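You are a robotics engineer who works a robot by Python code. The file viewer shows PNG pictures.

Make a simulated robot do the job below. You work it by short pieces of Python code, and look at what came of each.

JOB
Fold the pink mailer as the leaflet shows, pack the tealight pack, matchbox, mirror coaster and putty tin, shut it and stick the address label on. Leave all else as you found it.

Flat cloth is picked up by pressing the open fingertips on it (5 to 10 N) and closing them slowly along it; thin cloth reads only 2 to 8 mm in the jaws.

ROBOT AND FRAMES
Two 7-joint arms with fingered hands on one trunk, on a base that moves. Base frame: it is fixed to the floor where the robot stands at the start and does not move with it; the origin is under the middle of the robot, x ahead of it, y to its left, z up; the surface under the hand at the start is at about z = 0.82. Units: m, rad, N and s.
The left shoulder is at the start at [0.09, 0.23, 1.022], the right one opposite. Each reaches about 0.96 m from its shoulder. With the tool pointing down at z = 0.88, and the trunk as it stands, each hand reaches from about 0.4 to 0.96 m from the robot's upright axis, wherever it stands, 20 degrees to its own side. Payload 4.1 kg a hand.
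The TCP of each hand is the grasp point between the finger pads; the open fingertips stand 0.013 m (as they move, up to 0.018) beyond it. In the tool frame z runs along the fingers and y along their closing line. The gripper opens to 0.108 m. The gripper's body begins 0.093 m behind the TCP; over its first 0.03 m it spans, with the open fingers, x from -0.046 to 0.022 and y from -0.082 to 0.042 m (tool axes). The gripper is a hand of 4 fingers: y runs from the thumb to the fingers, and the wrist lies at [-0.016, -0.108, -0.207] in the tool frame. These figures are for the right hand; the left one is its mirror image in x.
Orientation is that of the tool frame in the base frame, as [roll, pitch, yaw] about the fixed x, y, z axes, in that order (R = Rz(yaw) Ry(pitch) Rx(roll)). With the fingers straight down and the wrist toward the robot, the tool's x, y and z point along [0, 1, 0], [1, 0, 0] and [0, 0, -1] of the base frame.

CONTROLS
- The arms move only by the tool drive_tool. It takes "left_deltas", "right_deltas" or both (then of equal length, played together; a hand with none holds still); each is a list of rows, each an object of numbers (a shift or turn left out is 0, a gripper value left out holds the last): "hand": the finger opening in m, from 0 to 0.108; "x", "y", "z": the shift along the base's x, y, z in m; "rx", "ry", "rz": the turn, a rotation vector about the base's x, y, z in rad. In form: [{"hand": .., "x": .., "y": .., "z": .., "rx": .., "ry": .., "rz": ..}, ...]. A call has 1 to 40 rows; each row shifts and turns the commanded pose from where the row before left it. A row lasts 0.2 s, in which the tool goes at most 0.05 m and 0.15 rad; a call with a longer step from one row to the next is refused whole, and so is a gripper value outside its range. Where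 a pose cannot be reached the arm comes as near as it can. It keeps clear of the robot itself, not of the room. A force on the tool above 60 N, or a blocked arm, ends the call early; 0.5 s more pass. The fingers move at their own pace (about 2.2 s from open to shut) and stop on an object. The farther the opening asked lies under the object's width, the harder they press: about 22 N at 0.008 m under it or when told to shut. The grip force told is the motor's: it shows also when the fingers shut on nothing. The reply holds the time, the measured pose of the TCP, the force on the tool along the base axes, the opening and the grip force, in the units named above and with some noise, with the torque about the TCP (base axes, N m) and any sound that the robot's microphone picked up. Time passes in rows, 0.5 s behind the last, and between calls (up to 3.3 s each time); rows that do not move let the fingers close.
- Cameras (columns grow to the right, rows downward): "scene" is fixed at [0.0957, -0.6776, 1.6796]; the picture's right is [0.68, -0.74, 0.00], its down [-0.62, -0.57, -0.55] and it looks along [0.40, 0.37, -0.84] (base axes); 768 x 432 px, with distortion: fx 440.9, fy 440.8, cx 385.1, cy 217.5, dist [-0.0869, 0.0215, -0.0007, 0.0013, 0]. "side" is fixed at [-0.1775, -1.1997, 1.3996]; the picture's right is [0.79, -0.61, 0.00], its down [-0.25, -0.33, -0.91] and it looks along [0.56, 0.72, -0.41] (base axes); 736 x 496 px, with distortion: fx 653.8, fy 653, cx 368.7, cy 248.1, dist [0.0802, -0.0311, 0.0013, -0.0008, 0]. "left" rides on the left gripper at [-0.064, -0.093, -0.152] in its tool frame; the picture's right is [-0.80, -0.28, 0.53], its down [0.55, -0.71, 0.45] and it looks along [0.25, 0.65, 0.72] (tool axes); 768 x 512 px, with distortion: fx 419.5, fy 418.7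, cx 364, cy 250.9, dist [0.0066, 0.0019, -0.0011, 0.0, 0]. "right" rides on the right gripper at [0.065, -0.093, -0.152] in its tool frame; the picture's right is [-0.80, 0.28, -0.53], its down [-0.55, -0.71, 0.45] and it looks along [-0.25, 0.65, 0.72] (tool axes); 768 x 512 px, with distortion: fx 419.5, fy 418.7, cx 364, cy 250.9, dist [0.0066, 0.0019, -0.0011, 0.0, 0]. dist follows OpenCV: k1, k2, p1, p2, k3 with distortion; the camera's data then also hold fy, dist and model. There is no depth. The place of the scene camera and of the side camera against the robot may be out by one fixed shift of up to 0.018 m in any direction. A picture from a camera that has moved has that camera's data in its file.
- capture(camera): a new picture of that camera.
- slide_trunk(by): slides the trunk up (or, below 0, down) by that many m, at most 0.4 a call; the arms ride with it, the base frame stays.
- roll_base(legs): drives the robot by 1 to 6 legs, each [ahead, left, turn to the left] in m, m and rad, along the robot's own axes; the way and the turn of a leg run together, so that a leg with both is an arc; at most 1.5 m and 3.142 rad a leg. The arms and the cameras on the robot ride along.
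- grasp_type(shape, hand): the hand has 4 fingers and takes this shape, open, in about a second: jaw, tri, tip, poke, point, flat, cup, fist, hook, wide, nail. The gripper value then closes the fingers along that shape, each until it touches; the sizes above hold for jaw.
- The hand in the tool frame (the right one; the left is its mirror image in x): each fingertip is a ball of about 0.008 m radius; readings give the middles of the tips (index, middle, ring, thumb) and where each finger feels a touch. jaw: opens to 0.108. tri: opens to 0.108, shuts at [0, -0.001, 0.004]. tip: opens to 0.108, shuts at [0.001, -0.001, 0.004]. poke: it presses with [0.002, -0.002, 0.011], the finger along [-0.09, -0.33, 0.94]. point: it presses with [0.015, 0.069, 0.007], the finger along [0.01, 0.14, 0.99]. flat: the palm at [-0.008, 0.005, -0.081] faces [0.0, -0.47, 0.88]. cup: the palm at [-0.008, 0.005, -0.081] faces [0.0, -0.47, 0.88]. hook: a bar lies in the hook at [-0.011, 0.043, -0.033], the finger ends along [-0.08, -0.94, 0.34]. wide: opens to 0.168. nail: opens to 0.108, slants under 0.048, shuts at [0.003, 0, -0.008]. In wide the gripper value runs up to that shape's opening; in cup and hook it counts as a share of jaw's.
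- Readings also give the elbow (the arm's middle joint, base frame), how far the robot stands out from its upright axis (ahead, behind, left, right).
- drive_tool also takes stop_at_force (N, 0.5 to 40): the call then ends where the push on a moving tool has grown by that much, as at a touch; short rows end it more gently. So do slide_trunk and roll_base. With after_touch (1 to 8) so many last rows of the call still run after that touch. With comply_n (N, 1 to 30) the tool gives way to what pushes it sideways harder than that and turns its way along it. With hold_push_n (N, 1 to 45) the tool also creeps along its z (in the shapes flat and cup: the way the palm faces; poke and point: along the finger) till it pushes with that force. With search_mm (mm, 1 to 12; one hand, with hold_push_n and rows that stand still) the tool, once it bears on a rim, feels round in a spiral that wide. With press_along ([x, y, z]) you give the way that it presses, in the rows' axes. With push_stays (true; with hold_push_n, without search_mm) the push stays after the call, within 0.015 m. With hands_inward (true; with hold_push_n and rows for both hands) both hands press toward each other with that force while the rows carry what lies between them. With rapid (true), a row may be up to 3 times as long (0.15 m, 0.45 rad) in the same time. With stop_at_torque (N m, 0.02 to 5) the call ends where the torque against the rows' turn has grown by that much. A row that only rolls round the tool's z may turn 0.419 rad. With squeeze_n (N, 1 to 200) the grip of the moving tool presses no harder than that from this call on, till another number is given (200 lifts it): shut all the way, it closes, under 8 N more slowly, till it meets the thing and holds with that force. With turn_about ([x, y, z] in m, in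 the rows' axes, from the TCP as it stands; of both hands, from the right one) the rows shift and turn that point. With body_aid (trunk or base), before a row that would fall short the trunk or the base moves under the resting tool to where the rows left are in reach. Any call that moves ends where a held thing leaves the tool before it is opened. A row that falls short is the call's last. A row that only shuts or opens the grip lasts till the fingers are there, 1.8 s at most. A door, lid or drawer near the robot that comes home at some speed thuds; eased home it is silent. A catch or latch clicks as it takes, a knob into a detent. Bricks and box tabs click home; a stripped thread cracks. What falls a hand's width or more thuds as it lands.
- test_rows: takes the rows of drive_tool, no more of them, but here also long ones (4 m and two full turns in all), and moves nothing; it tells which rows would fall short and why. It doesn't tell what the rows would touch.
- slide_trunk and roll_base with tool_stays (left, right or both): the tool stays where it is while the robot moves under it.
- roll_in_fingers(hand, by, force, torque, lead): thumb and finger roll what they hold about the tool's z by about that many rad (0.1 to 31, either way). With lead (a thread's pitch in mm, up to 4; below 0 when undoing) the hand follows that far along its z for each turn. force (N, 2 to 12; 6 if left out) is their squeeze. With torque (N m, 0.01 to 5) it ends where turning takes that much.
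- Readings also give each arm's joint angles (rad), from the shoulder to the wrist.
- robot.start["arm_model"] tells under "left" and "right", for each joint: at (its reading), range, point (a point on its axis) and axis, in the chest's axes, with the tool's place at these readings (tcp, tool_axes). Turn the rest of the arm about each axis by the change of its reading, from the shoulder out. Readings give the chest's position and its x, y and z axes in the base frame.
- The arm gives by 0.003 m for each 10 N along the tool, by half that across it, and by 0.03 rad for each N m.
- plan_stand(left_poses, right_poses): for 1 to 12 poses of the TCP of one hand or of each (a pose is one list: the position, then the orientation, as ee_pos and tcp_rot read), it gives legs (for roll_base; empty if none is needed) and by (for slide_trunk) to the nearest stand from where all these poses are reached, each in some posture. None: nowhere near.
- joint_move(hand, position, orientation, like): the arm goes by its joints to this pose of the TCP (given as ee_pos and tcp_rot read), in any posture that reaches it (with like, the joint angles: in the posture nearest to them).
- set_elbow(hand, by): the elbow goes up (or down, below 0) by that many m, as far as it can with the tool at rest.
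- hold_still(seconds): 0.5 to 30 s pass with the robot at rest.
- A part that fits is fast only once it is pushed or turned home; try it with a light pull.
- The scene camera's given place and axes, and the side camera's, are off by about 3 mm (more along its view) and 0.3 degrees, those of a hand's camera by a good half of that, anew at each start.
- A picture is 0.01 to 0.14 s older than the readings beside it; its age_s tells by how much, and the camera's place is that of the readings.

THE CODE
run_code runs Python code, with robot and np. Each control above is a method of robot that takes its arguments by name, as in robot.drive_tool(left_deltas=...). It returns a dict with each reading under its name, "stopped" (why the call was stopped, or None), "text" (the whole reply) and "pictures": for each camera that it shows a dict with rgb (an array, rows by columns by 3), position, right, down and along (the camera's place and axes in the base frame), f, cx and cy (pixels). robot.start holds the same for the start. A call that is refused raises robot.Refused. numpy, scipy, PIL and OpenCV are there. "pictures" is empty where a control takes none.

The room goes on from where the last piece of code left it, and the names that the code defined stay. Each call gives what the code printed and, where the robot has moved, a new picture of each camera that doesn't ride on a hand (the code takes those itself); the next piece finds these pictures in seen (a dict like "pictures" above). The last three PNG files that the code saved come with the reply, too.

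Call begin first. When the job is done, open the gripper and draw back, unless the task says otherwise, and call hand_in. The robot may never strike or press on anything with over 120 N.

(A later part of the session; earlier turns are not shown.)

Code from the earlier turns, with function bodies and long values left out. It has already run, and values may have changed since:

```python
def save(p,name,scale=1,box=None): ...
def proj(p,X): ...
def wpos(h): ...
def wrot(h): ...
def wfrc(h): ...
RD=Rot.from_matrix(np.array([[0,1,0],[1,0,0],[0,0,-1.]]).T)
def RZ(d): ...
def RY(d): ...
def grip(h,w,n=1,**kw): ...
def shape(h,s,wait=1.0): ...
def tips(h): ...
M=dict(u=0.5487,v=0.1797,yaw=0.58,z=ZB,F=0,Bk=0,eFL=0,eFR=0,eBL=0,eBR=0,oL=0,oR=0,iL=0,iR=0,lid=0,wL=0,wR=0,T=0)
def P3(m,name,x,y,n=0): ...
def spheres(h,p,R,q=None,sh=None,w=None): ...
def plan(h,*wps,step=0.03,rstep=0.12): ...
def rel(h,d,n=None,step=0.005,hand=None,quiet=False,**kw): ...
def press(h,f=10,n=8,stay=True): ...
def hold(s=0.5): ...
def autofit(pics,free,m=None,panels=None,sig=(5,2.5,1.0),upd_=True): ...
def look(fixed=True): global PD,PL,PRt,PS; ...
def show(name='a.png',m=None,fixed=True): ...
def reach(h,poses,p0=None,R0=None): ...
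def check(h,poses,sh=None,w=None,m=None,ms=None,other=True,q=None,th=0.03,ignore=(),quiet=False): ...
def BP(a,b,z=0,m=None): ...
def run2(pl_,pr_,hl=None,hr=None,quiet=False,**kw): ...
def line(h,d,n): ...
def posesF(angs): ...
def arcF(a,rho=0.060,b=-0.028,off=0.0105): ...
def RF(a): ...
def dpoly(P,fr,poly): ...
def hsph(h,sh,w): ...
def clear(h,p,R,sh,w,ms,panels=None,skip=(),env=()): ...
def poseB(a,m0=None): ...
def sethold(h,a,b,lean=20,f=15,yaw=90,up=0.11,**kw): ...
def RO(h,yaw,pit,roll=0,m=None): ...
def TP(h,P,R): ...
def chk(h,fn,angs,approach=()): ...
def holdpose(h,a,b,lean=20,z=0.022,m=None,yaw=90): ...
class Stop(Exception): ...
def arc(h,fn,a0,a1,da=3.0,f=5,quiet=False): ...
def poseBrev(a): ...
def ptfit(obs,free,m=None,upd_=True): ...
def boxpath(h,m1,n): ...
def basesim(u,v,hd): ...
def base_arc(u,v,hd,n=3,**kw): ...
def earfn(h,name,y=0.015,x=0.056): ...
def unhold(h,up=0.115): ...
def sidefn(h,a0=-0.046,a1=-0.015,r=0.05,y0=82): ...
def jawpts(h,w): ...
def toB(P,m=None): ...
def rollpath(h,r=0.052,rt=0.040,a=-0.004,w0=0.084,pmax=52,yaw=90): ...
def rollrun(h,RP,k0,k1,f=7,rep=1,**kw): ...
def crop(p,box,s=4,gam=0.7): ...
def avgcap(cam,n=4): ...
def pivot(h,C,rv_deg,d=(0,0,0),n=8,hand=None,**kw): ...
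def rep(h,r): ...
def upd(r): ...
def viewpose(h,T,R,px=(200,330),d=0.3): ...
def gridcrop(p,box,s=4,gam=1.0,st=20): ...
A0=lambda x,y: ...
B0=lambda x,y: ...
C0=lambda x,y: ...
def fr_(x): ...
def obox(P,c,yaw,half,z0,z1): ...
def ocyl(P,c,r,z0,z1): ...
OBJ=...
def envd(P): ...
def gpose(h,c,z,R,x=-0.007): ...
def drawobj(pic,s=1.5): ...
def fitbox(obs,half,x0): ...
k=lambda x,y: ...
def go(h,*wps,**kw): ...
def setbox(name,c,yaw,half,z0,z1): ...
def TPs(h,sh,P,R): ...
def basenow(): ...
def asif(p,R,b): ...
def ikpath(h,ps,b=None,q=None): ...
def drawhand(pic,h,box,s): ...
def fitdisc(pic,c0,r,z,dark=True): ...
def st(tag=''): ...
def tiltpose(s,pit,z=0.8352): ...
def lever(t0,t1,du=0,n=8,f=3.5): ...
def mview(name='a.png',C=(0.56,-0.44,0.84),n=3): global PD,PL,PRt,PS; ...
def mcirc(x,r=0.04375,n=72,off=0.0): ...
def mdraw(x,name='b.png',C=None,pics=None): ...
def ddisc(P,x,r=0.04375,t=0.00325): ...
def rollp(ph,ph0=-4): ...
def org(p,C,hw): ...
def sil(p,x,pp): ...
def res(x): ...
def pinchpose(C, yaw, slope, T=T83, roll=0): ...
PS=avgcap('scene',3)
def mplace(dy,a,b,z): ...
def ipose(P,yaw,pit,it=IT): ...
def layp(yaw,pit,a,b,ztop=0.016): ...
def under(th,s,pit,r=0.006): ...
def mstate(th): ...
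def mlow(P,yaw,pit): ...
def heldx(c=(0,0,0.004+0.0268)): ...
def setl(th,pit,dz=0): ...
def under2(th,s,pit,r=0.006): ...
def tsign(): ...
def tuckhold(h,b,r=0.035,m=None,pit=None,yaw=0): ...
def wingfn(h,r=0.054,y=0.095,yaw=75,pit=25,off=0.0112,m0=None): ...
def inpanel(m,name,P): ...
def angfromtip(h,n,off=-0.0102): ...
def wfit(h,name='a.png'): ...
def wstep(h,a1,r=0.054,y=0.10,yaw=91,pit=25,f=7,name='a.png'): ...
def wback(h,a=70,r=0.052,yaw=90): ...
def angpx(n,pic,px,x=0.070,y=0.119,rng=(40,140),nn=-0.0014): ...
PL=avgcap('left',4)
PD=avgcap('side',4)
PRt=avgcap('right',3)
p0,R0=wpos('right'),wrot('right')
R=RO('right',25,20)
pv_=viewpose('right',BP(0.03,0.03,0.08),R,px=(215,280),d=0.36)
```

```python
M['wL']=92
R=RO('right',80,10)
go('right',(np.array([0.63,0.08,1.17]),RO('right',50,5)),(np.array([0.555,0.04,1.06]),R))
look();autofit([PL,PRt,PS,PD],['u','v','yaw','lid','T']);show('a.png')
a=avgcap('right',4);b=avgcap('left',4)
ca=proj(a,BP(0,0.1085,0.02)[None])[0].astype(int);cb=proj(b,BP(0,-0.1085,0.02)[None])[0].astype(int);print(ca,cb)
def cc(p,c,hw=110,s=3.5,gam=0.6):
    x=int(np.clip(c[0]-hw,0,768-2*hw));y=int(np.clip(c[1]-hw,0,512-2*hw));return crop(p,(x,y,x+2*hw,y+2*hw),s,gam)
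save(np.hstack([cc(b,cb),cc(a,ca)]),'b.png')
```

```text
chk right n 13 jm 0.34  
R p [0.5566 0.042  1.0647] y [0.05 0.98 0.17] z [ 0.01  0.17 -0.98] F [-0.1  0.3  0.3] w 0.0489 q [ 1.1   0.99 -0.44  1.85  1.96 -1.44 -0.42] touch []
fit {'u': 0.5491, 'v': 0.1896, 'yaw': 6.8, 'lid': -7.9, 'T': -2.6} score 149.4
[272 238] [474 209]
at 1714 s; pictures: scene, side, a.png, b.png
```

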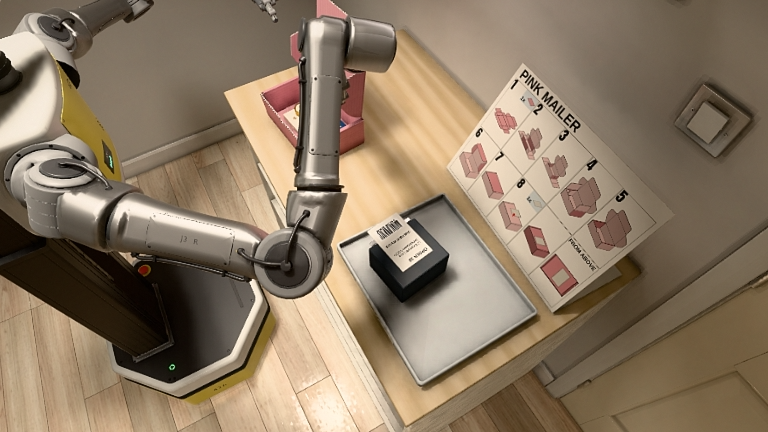

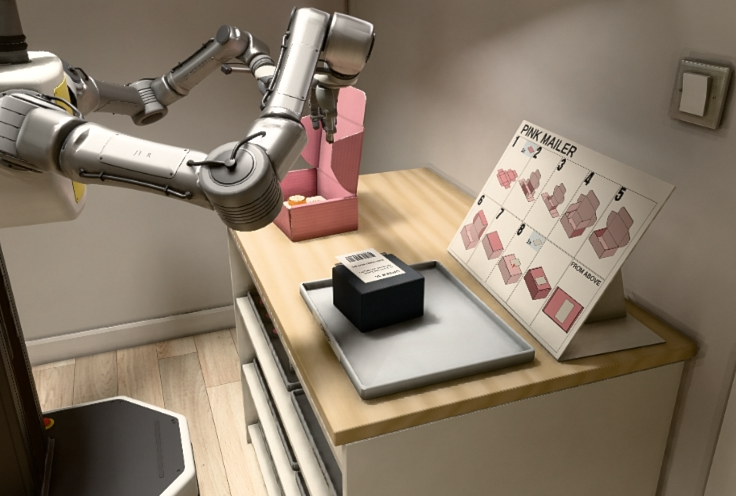

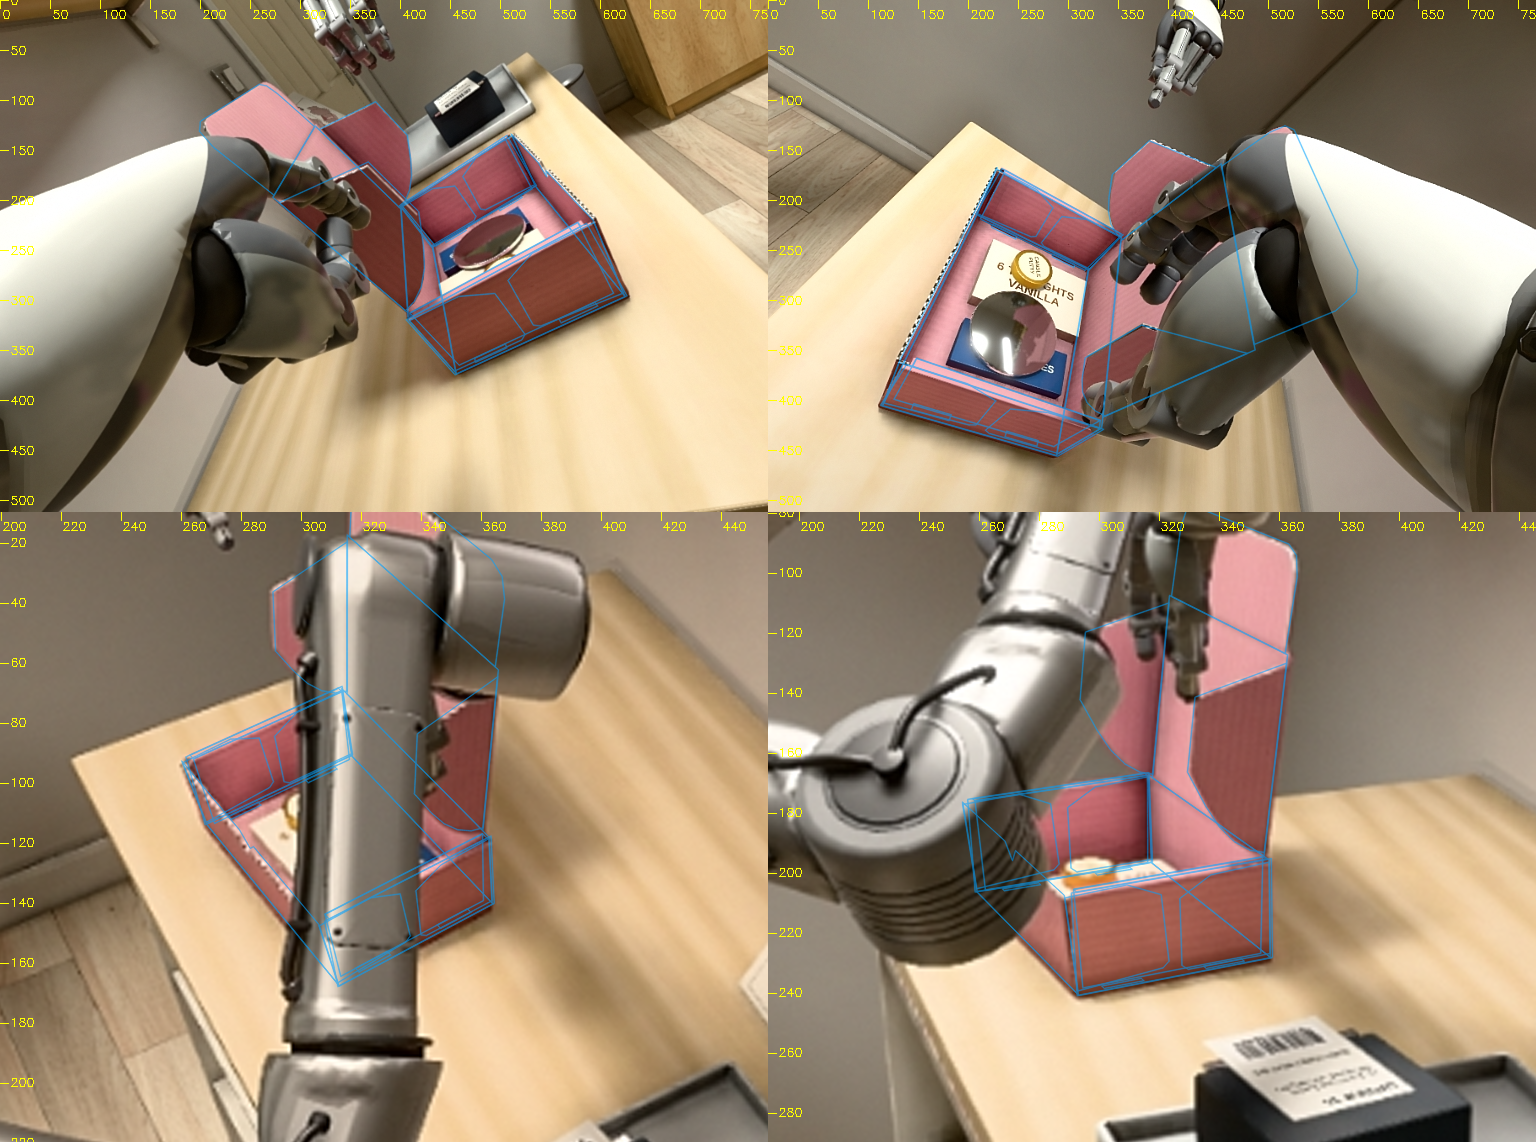

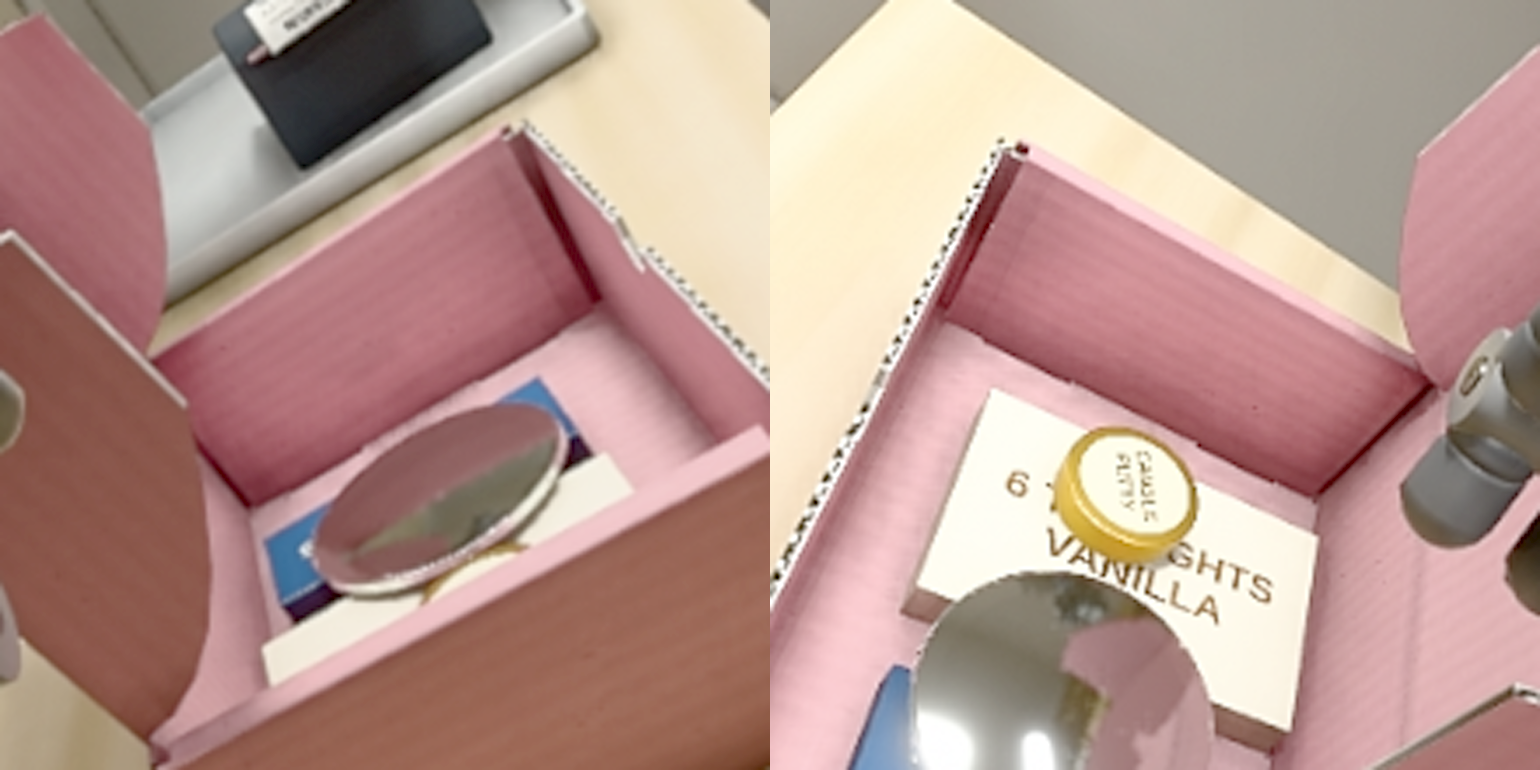

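```python
for k_,(a,b) in dict(tea=(0.0105,0.04),match=(0.01,-0.047)).items():
    o=list(OBJ[k_]);o[1]=tuple(BP(a,b,0)[:2]);o[2]=M['yaw'];OBJ[k_]=tuple(o)
def setgoods():
    for k_,(a,b) in dict(tea=(0.0105,0.04),match=(0.01,-0.047),tin=(0,0.053),mirror=(0.005,-0.0216)).items():
        o=list(OBJ[k_]);o[1]=tuple(BP(a,b,0)[:2])
        if o[0]=='b':o[2]=M['yaw']
        OBJ[k_]=tuple(o)
setgoods()
def wallhold(h,a=-0.042,z=0.045,lean=0):
    s=1 if h=='left' else -1;R=RO(h,90+4,0,lean)
    return BP(a,s*0.1145,z),R
def tuckfn(h,b=-0.02,r=0.05,lid0=None,lid1=-33,T1=110,lag=15,m0=None):
    m0=dict(m0 or M);lid0=m0['lid'] if lid0 is None else lid0
    def fn(T):
        lid=np.interp(T,[0,T1],[lid0,lid1]);m=dict(m0,lid=lid,T=T);pit=lid+T-np.interp(T,[0,25,60,T1],[0,-8,0,lag])
        R=RZ(m0['yaw'])*RY(-pit)*RZ(5 if h=='right' else -5)*RD
        return P3(m,'T',r,b*tsign(),-0.0014)-R.apply([-0.004*(1 if h=='right' else -1),0,0.003]),R,m
    return fn
for lean in(0,15):
    W_=wallhold('left',lean=lean);ps=plan('left',(W_[0]+[-0.02,0,0.09],W_[1]),W_);qL,bb=check('left',ps,sh='jaw',w=0.035);print(W_[1].apply([0,0,1]),reach('left',ps))
    oth=spheres('left',*W_,qL,'jaw',0.008)
    fn=tuckfn('right');pp=[fn(a) for a in range(0,111,10)];S=pp[0]
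    ps=plan('right',(S[0]+[-0.02,-0.1,0.09],RO('right',40,0)),(S[0]+[0.005,0,0.06],S[1]),S[:2]);q,_=check('right',ps,w=0.04,other=oth)
    q,_=check('right',[x[:2] for x in pp],w=0.003,ms=[x[2] for x in pp],q=q,other=oth,ignore=('T',));print(q.round(2),pp[-1][0],reach('right',ps+[x[:2] for x in pp]))
```

```text
chk left n 10 jm 0.30  iL:10(idx2@8) wL:12(palm@9) oL:12(thumbTIP@9) sL:13(idxTIP@7) tin:13(ringTIP@9) eFL:14(thumbTIP@9) F:14(idxTIP@7) tea:18(midTIP@9) eBL:28(ringTIP@9)
[ 0.  0. -1.] True
  chk right n 16 jm 0.34  T:13(idx2@14)
  chk right n 12 jm 0.39  other:46(cam@11)
[ 1.15  0.72 -1.34  1.99 -0.49 -1.34  1.64] [0.6578 0.1864 1.0405] True
  chk left n 10 jm 0.48  wL:-8(palm@8) iL:10(idx2@8) tin:10(ringTIP@9) oL:12(thumbTIP@9) sL:13(idx2@8) eFL:14(thumbTIP@9) F:14(idxTIP@7) tea:16(ringTIP@9) eBL:29(ringTIP@9)
[-0.257  -0.0306 -0.9659] True
  chk right n 16 jm 0.34  T:13(idx2@14)
  chk right n 12 jm 0.39  
[ 1.15  0.72 -1.34  1.99 -0.49 -1.34  1.64] [0.6578 0.1864 1.0405] True
at 1714 s; pictures: scene, side
```

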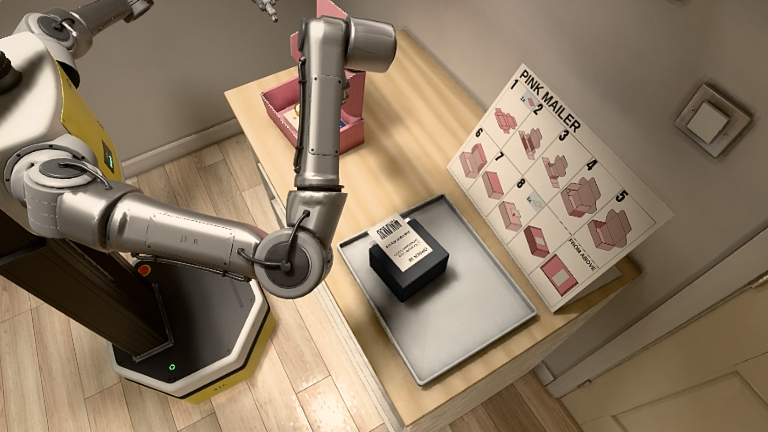

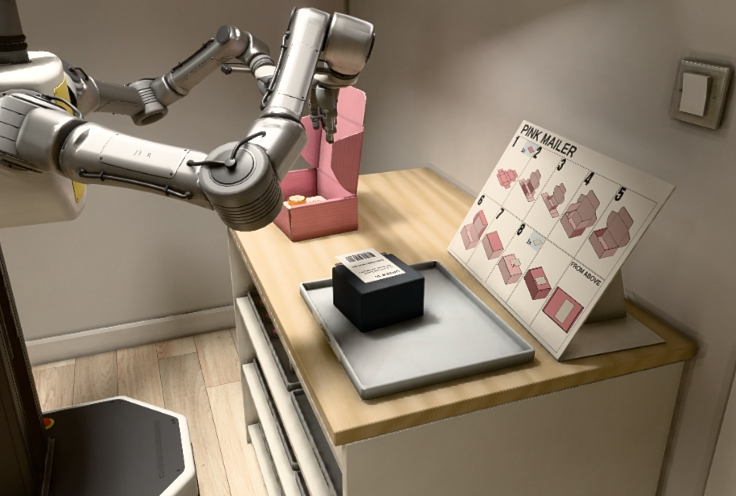

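```python
shape('left','jaw');grip('left',0.035,1)
W_=wallhold('left')
go('left',(W_[0]+[-0.02,0.03,0.11],W_[1]),(W_[0]+[0,0,0.06],W_[1]),step=0.02)
go('left',W_,step=0.01,stop_at_force=3)
r=grip('left',0.0,1,squeeze_n=16);hold(0.8);rep('left',r)
look();autofit([PL,PRt,PS,PD],['u','v','yaw','lid','T'],upd_=False);show('a.png')
```

```text
chk left n 12 jm 0.31  wL:20(palm@11) sL:21(idxTIP@11) iL:21(idxTIP@11) oL:23(thumbTIP@11) eFL:25(thumbTIP@11) F:30(idxTIP@11)
L p [0.4948 0.2954 0.9286] y [ 0.05 -1.    0.  ] z [ 0. -0. -1.] F [ 0.8  0.1 -0.1] w 0.0356 q [ 0.94  0.88 -0.62  2.16  1.61 -1.37 -0.2 ] touch []
  chk left n 7 jm 0.36  iL:11(idx2@6) oL:11(thumbTIP@2) eFL:12(thumbTIP@2) wL:12(palm@6) tin:13(ringTIP@6) sL:13(thumbTIP@1) tea:18(midTIP@6) F:19(idxTIP@6) eBL:28(ringTIP@6)
L p [0.4929 0.2979 0.8688] y [ 0.05 -1.    0.  ] z [ 0. -0. -1.] F [ 0.1 -0.3 -0.5] w 0.0356 q [ 0.84  0.87 -0.68  2.16  1.5  -1.31 -0.26] touch []
w 0.0036 gf 15.4 [[-0.0525, 0.1054, 0.0409], [-0.033, 0.1045, 0.041], [-0.0416, 0.1256, 0.0422]] F [-0.3 -0.2 -0.5] other [-0.3  1.  -0.8]  []
fit {'u': 0.5518, 'v': 0.19, 'yaw': 6.5, 'lid': -6.2, 'T': -4.5} score 90.7
at 1728 s; pictures: scene, side, a.png
```

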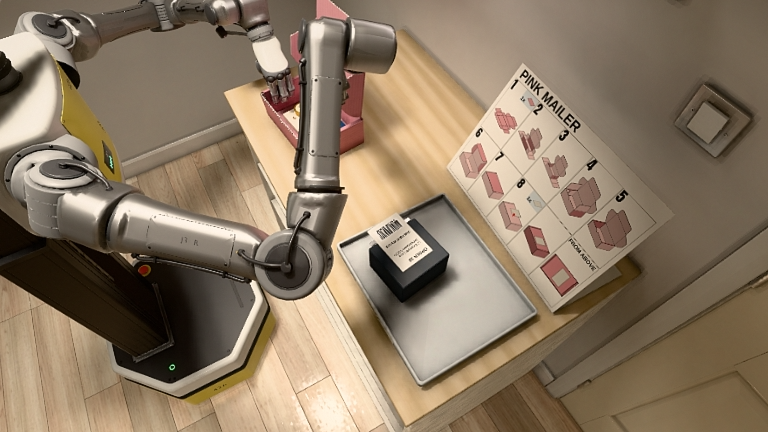

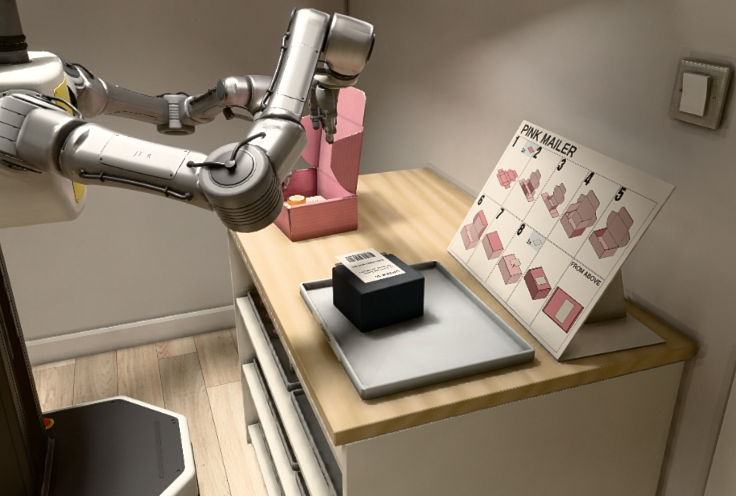

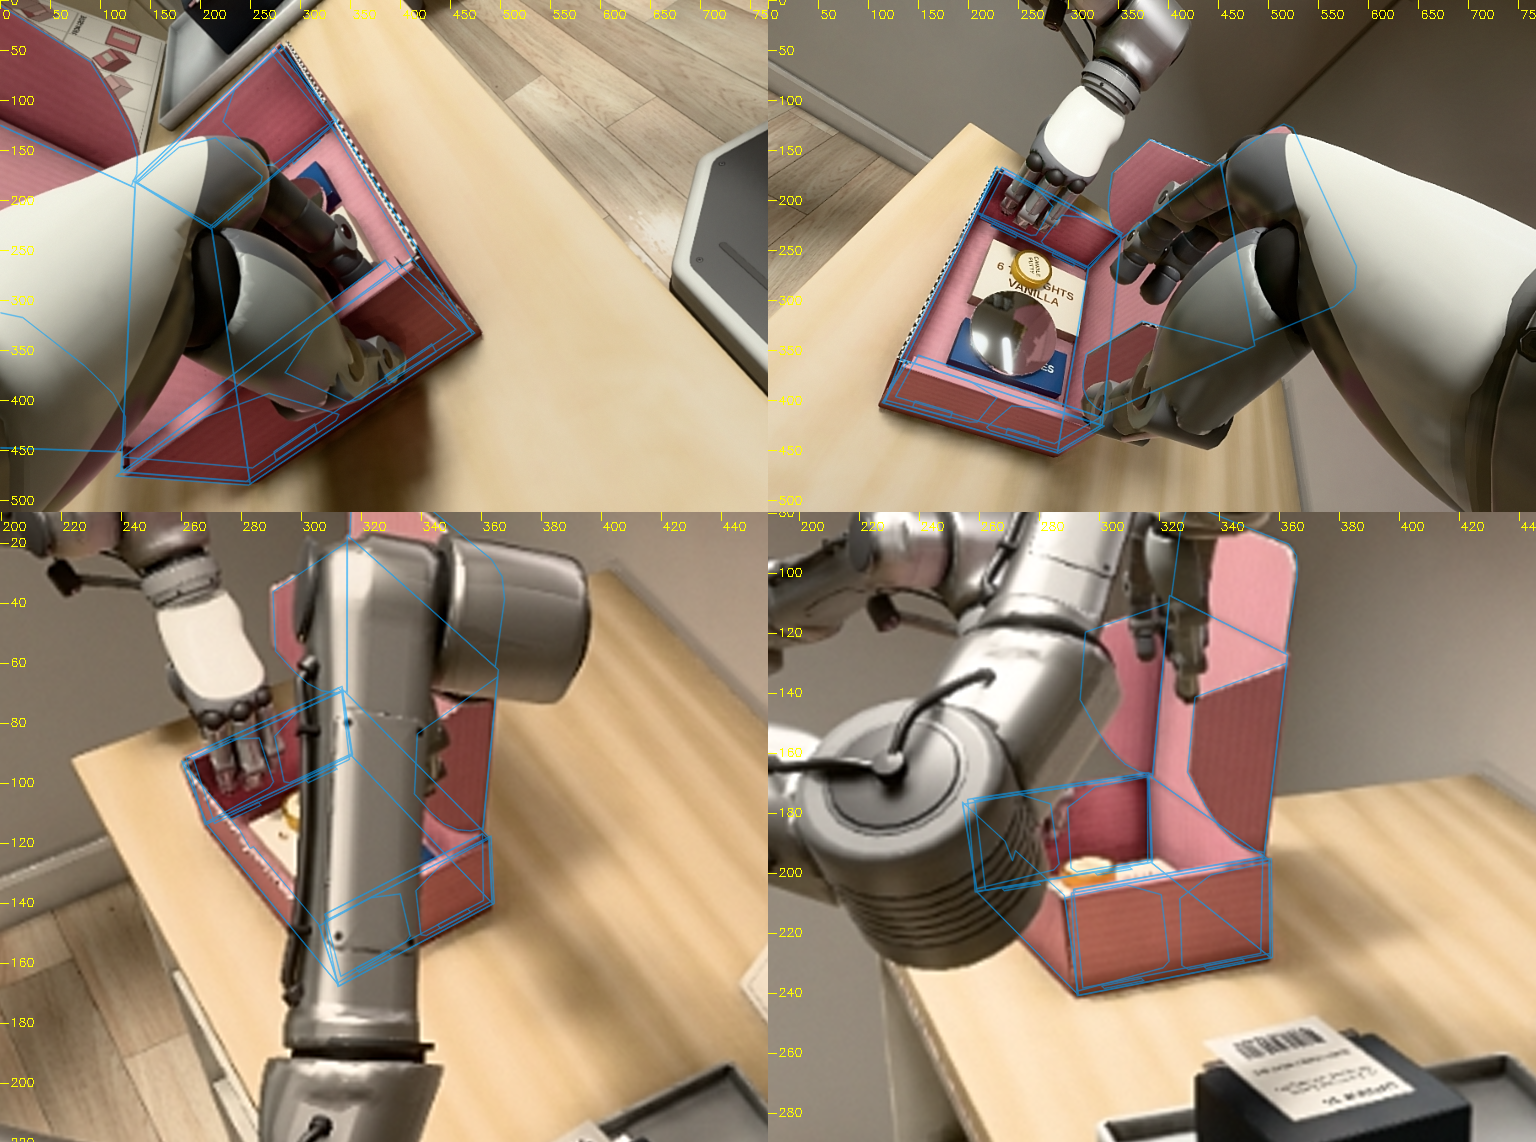

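```python
M['u']=0.550;M['lid']=-7.3
r=press('left',6,n=8)
fnT=tuckfn('right',b=-0.01,r=0.048);S=fnT(-2)
go('right',(np.array([0.58,0.03,1.16]),RO('right',55,0)),(S[0]+[-0.005,-0.06,0.075],RO('right',20,-3)),(S[0]+[0.008,0,0.06],S[1]))
go('right',S[:2],step=0.012,stop_at_force=3)
r=grip('right',0.0,1);hold(0.8);rep('right',r);print(inpanel(M,'T',wpos('right')))
look();show('a.png')
```

```text
L p [0.4931 0.2978 0.8686] y [ 0.05 -1.    0.  ] z [ 0. -0. -1.] F [-0.5 -0.2  6. ] w 0.0033 q [ 0.84  0.87 -0.68  2.16  1.5  -1.31 -0.26] touch [0, 1, 2, 3]
  chk right n 13 jm 0.33  
R p [0.664  0.1971 1.156 ] y [ 0.96  0.2  -0.17] z [-0.17 -0.02 -0.99] F [-0.9  0.5  0.6] w 0.0489 q [ 1.73  0.59 -0.96  1.43  1.35 -1.68  0.96] touch []
  chk right n 5 jm 0.34  T:21(idx1@4)
R p [0.6555 0.1963 1.1001] y [ 0.97  0.2  -0.16] z [-0.16 -0.02 -0.99] F [-0.7 -0.2  0.3] w 0.0489 q [ 1.62  0.61 -0.98  1.57  1.28 -1.65  1.04] touch []
w 0.0 gf 21.8 [[0.106, 0.0056, 0.272], [0.108, -0.0144, 0.2736], [0.0942, -0.0058, 0.2756]] F [0.7 0.5 0.5] other [ 0.2 -1.5  6. ]  []
[ 0.051  -0.0057 -0.0007]
at 1741 s; pictures: scene, side, a.png
```

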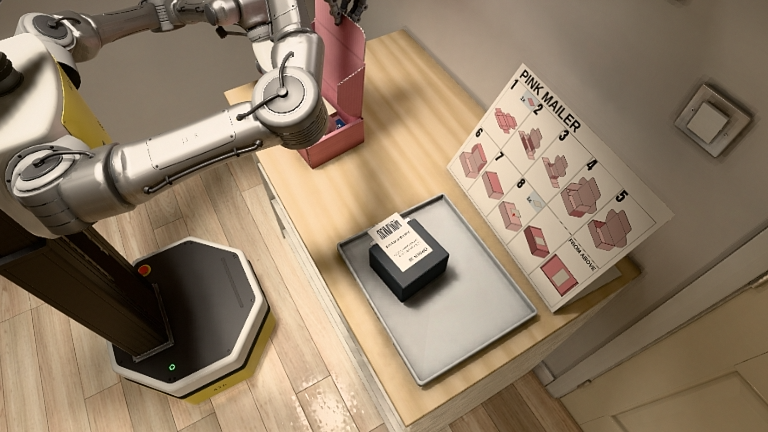

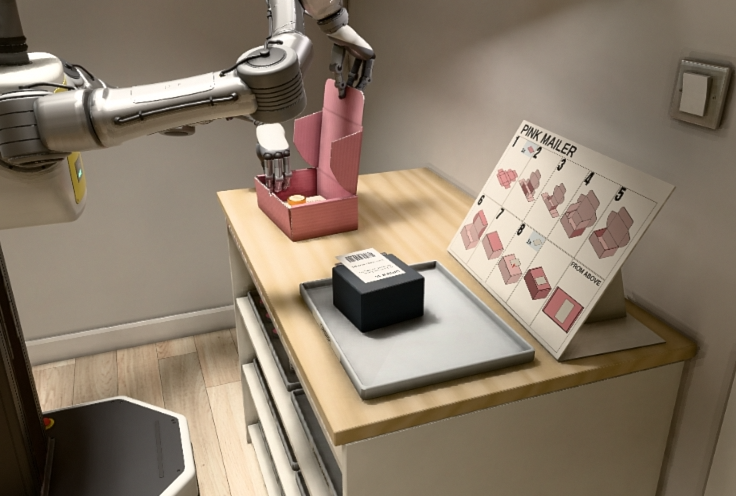

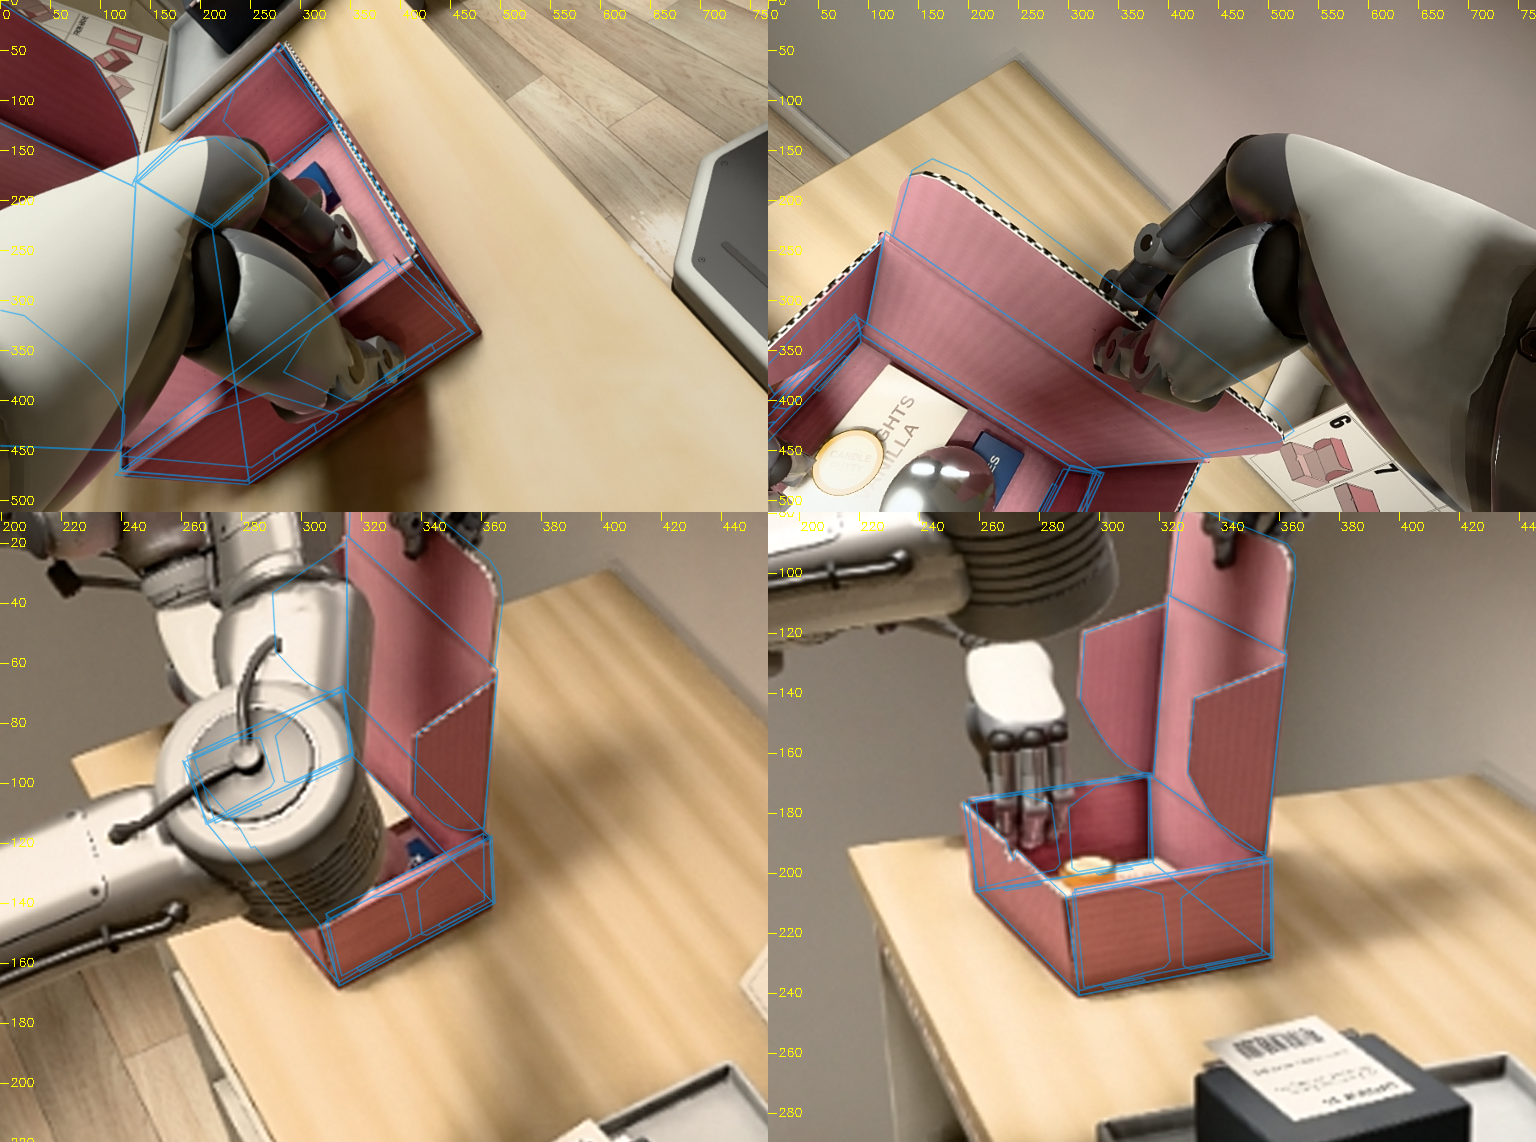

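```python
def tstep(T0,T1,f=14,name='a.png'):
    r=arc('right',fnT,T0,T1,da=4,f=f);m=fnT(T1)[2]
    look();autofit([PRt,PS,PD],['lid','T'],m=dict(M,lid=m['lid'],T=m['T']-2),panels=['lid','T','wL','wR']);show(name);print('planned',m['lid'],'pinch in T',inpanel(M,'T',tips('right')[[0,1,3]].T@[.25,.25,.5]).round(4))
tstep(-2,40)
```

```text
40 [0.6532 0.2049 1.0958] F [-0.4  0.8 11. ] other [ 1.9 -0.7  5.9] [0.4937 0.2988 0.868 ] [[0.0076, 0.0007, 0.0029], [-0.0087, -0.0021, 0.0014], [-0.0286, -0.0027, -0.0007], [0.0006, -0.0039, 0.0038]]  []
fit {'lid': -10.6, 'T': 23.9} score 27.9
planned -16.645454545454545 pinch in T [ 0.0464 -0.0052 -0.0042]
at 1745 s; pictures: scene, side, a.png
```

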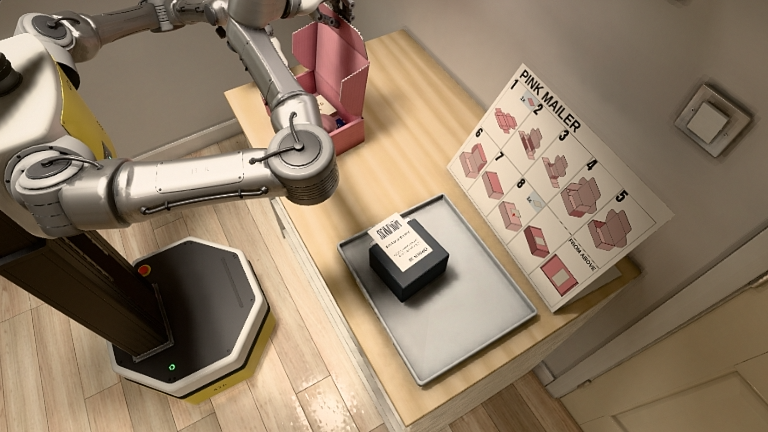

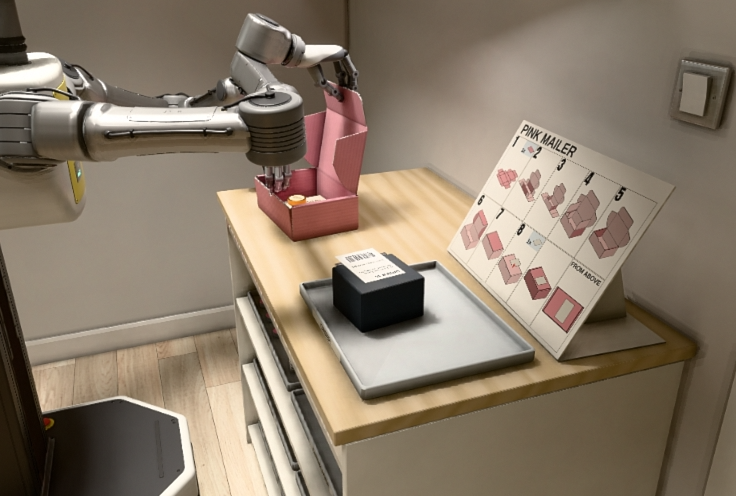

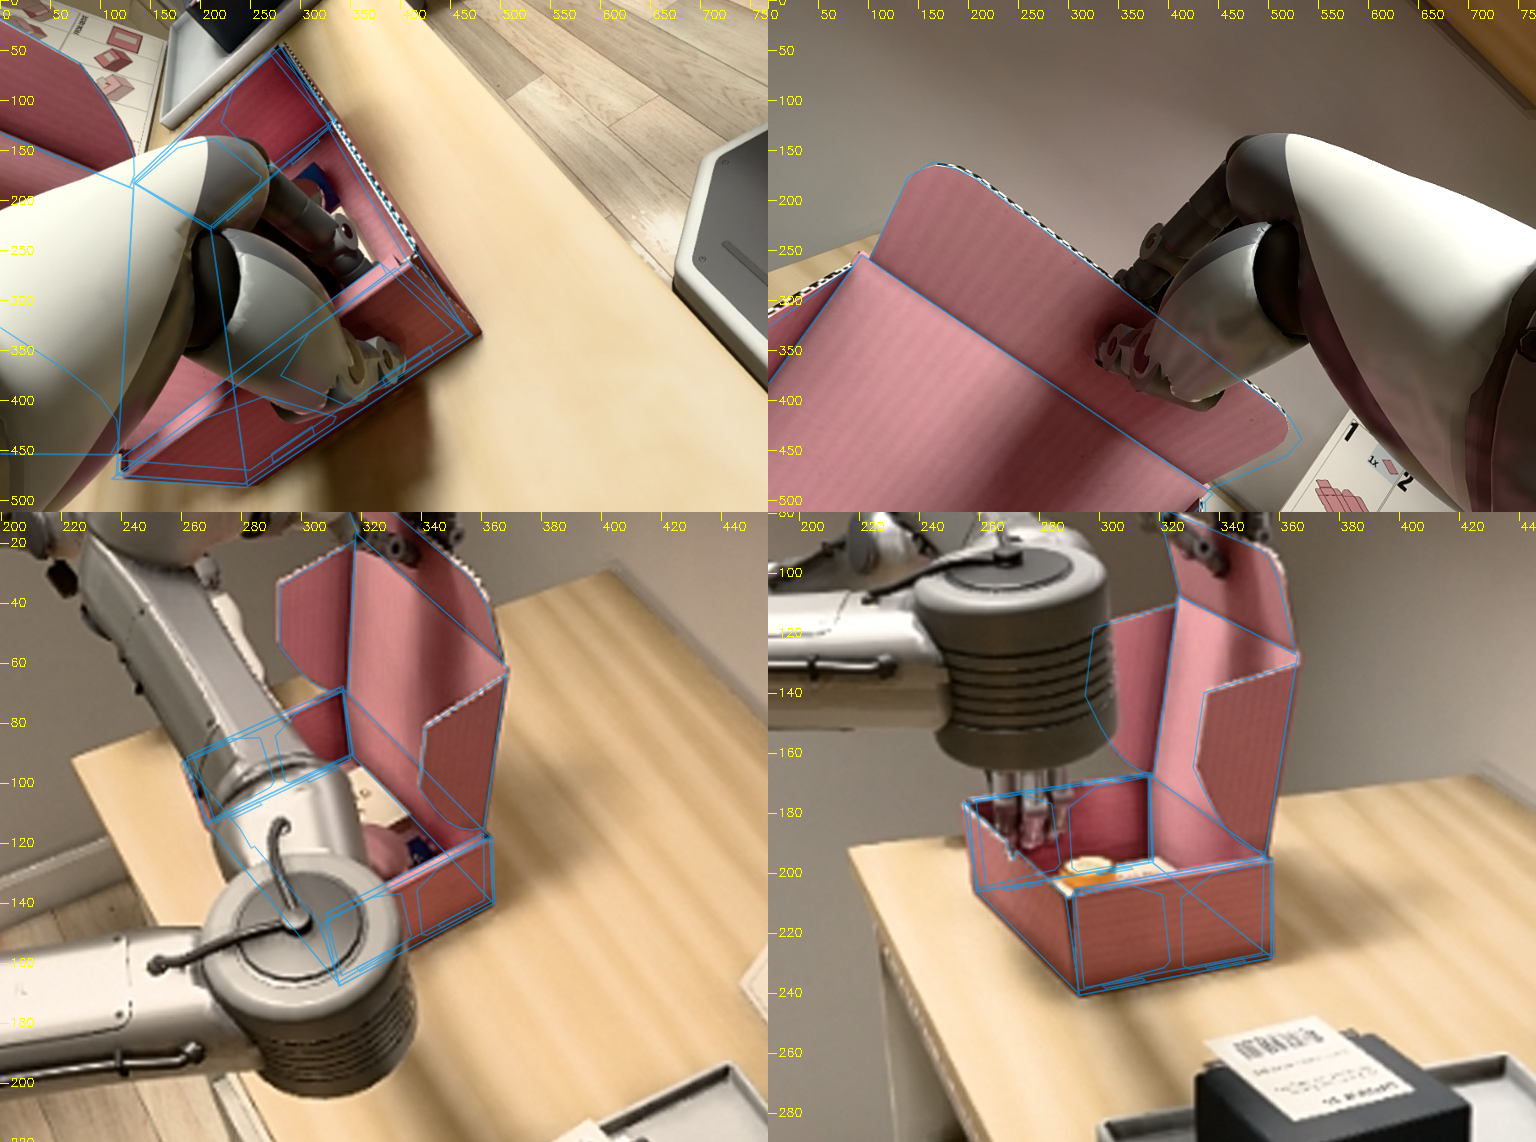

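```python
tstep(40,82,f=8)
```

```text
82 [0.6564 0.2066 1.0627] F [0.  3.3 6.7] other [ 4.7 -1.9  6.3] [0.4935 0.2986 0.8677] [[0.0076, 0.0002, 0.0051], [-0.0106, -0.0021, 0.004], [-0.0271, -0.0038, -0.0006], [-0.0002, -0.0039, 0.0014]]  []
fit {'lid': -26.2, 'T': 87.3} score 21.4
planned -26.45818181818182 pinch in T [ 0.0479 -0.0043 -0.0008]
at 1748 s; pictures: scene, side, a.png
```

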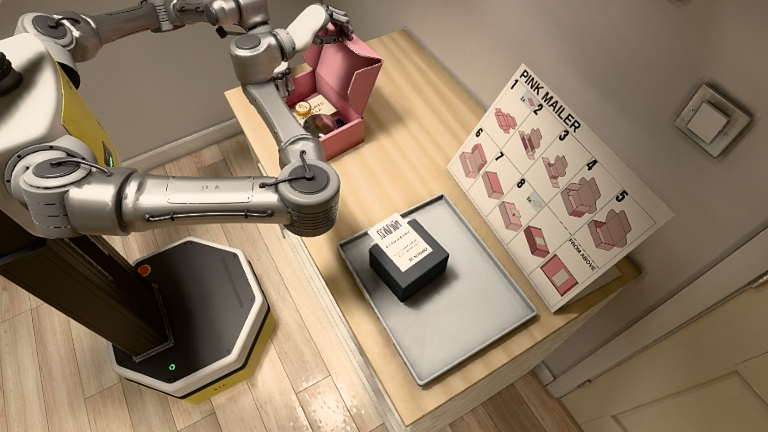

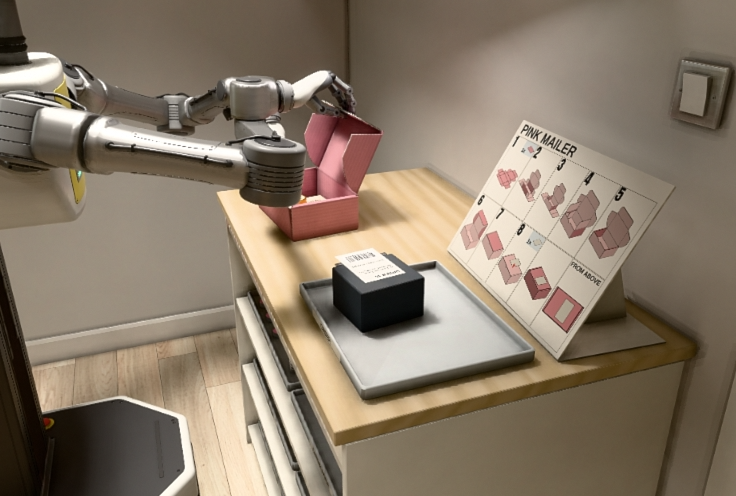

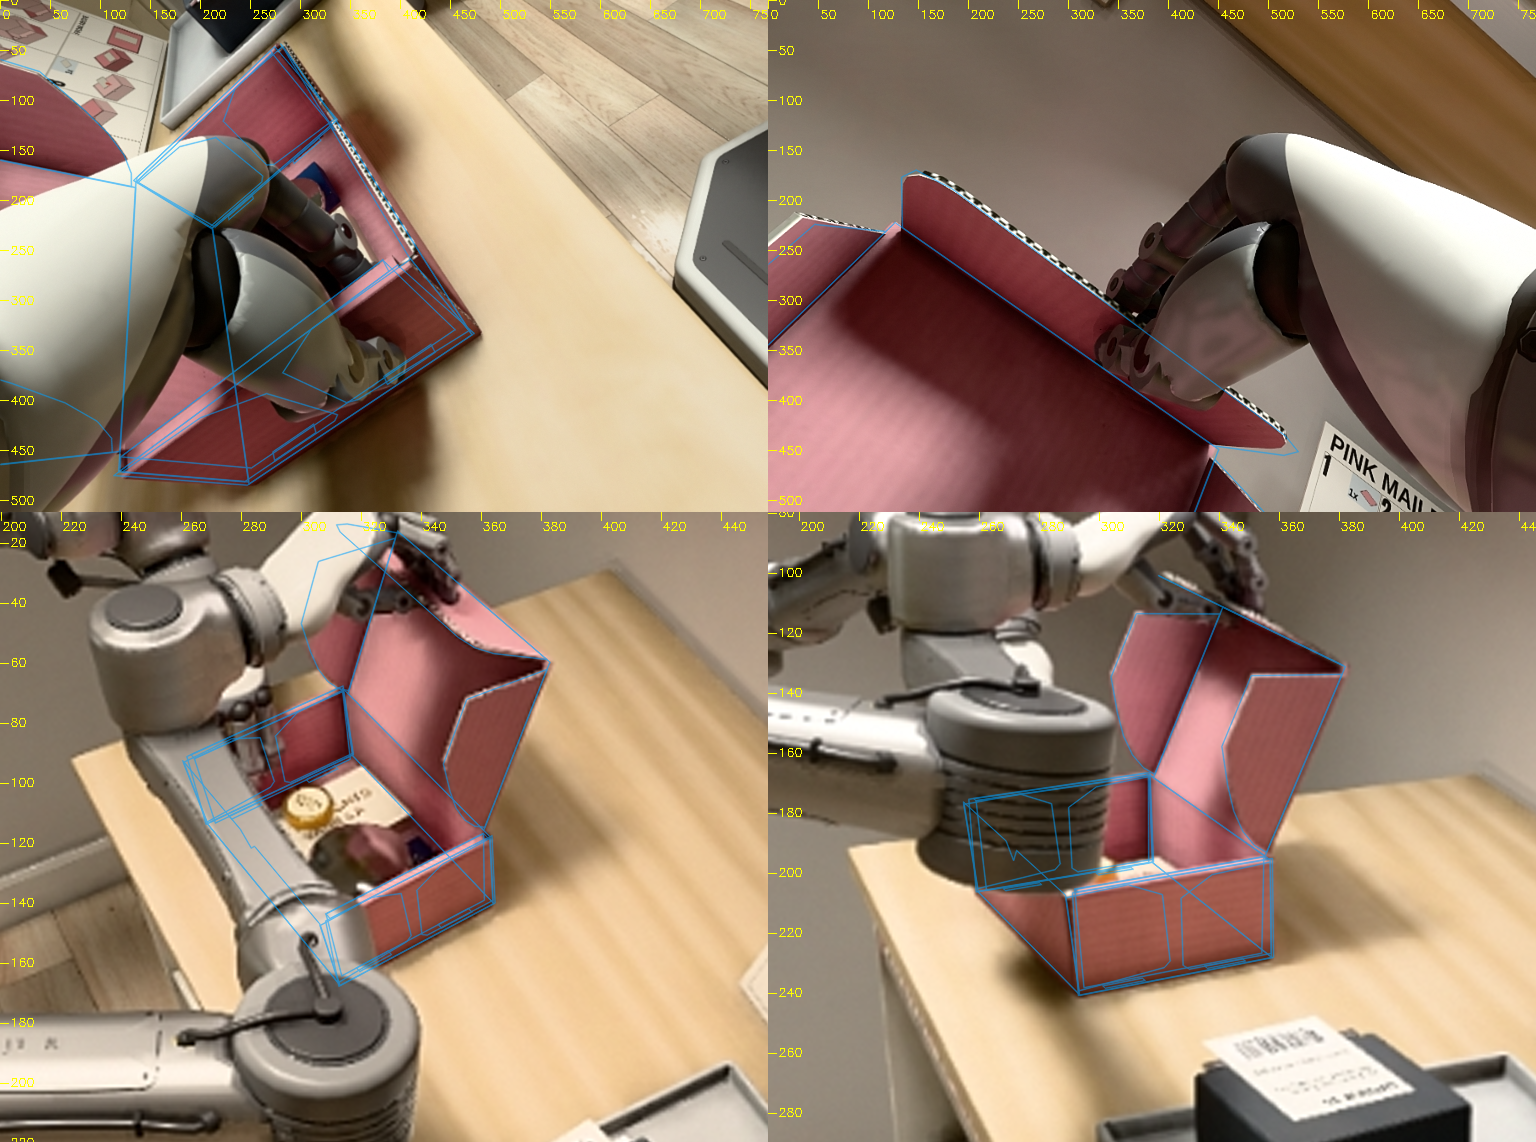

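```python
tstep(82,108,f=8)
```

```text
108 [0.6651 0.2065 1.0424] F [0.8 5.6 7.7] other [ 5.6 -2.4  6.1] [0.4936 0.2986 0.8677] [[0.0086, 0.0001, 0.006], [-0.0105, -0.0008, 0.0054], [-0.0267, -0.0044, -0.0004], [0.0, -0.0054, 0.0009]]  []
fit {'lid': -32.3, 'T': 107.8} score 21.8
planned -32.53272727272727 pinch in T [ 0.0467 -0.0056  0.003 ]
at 1751 s; pictures: scene, side, a.png
```

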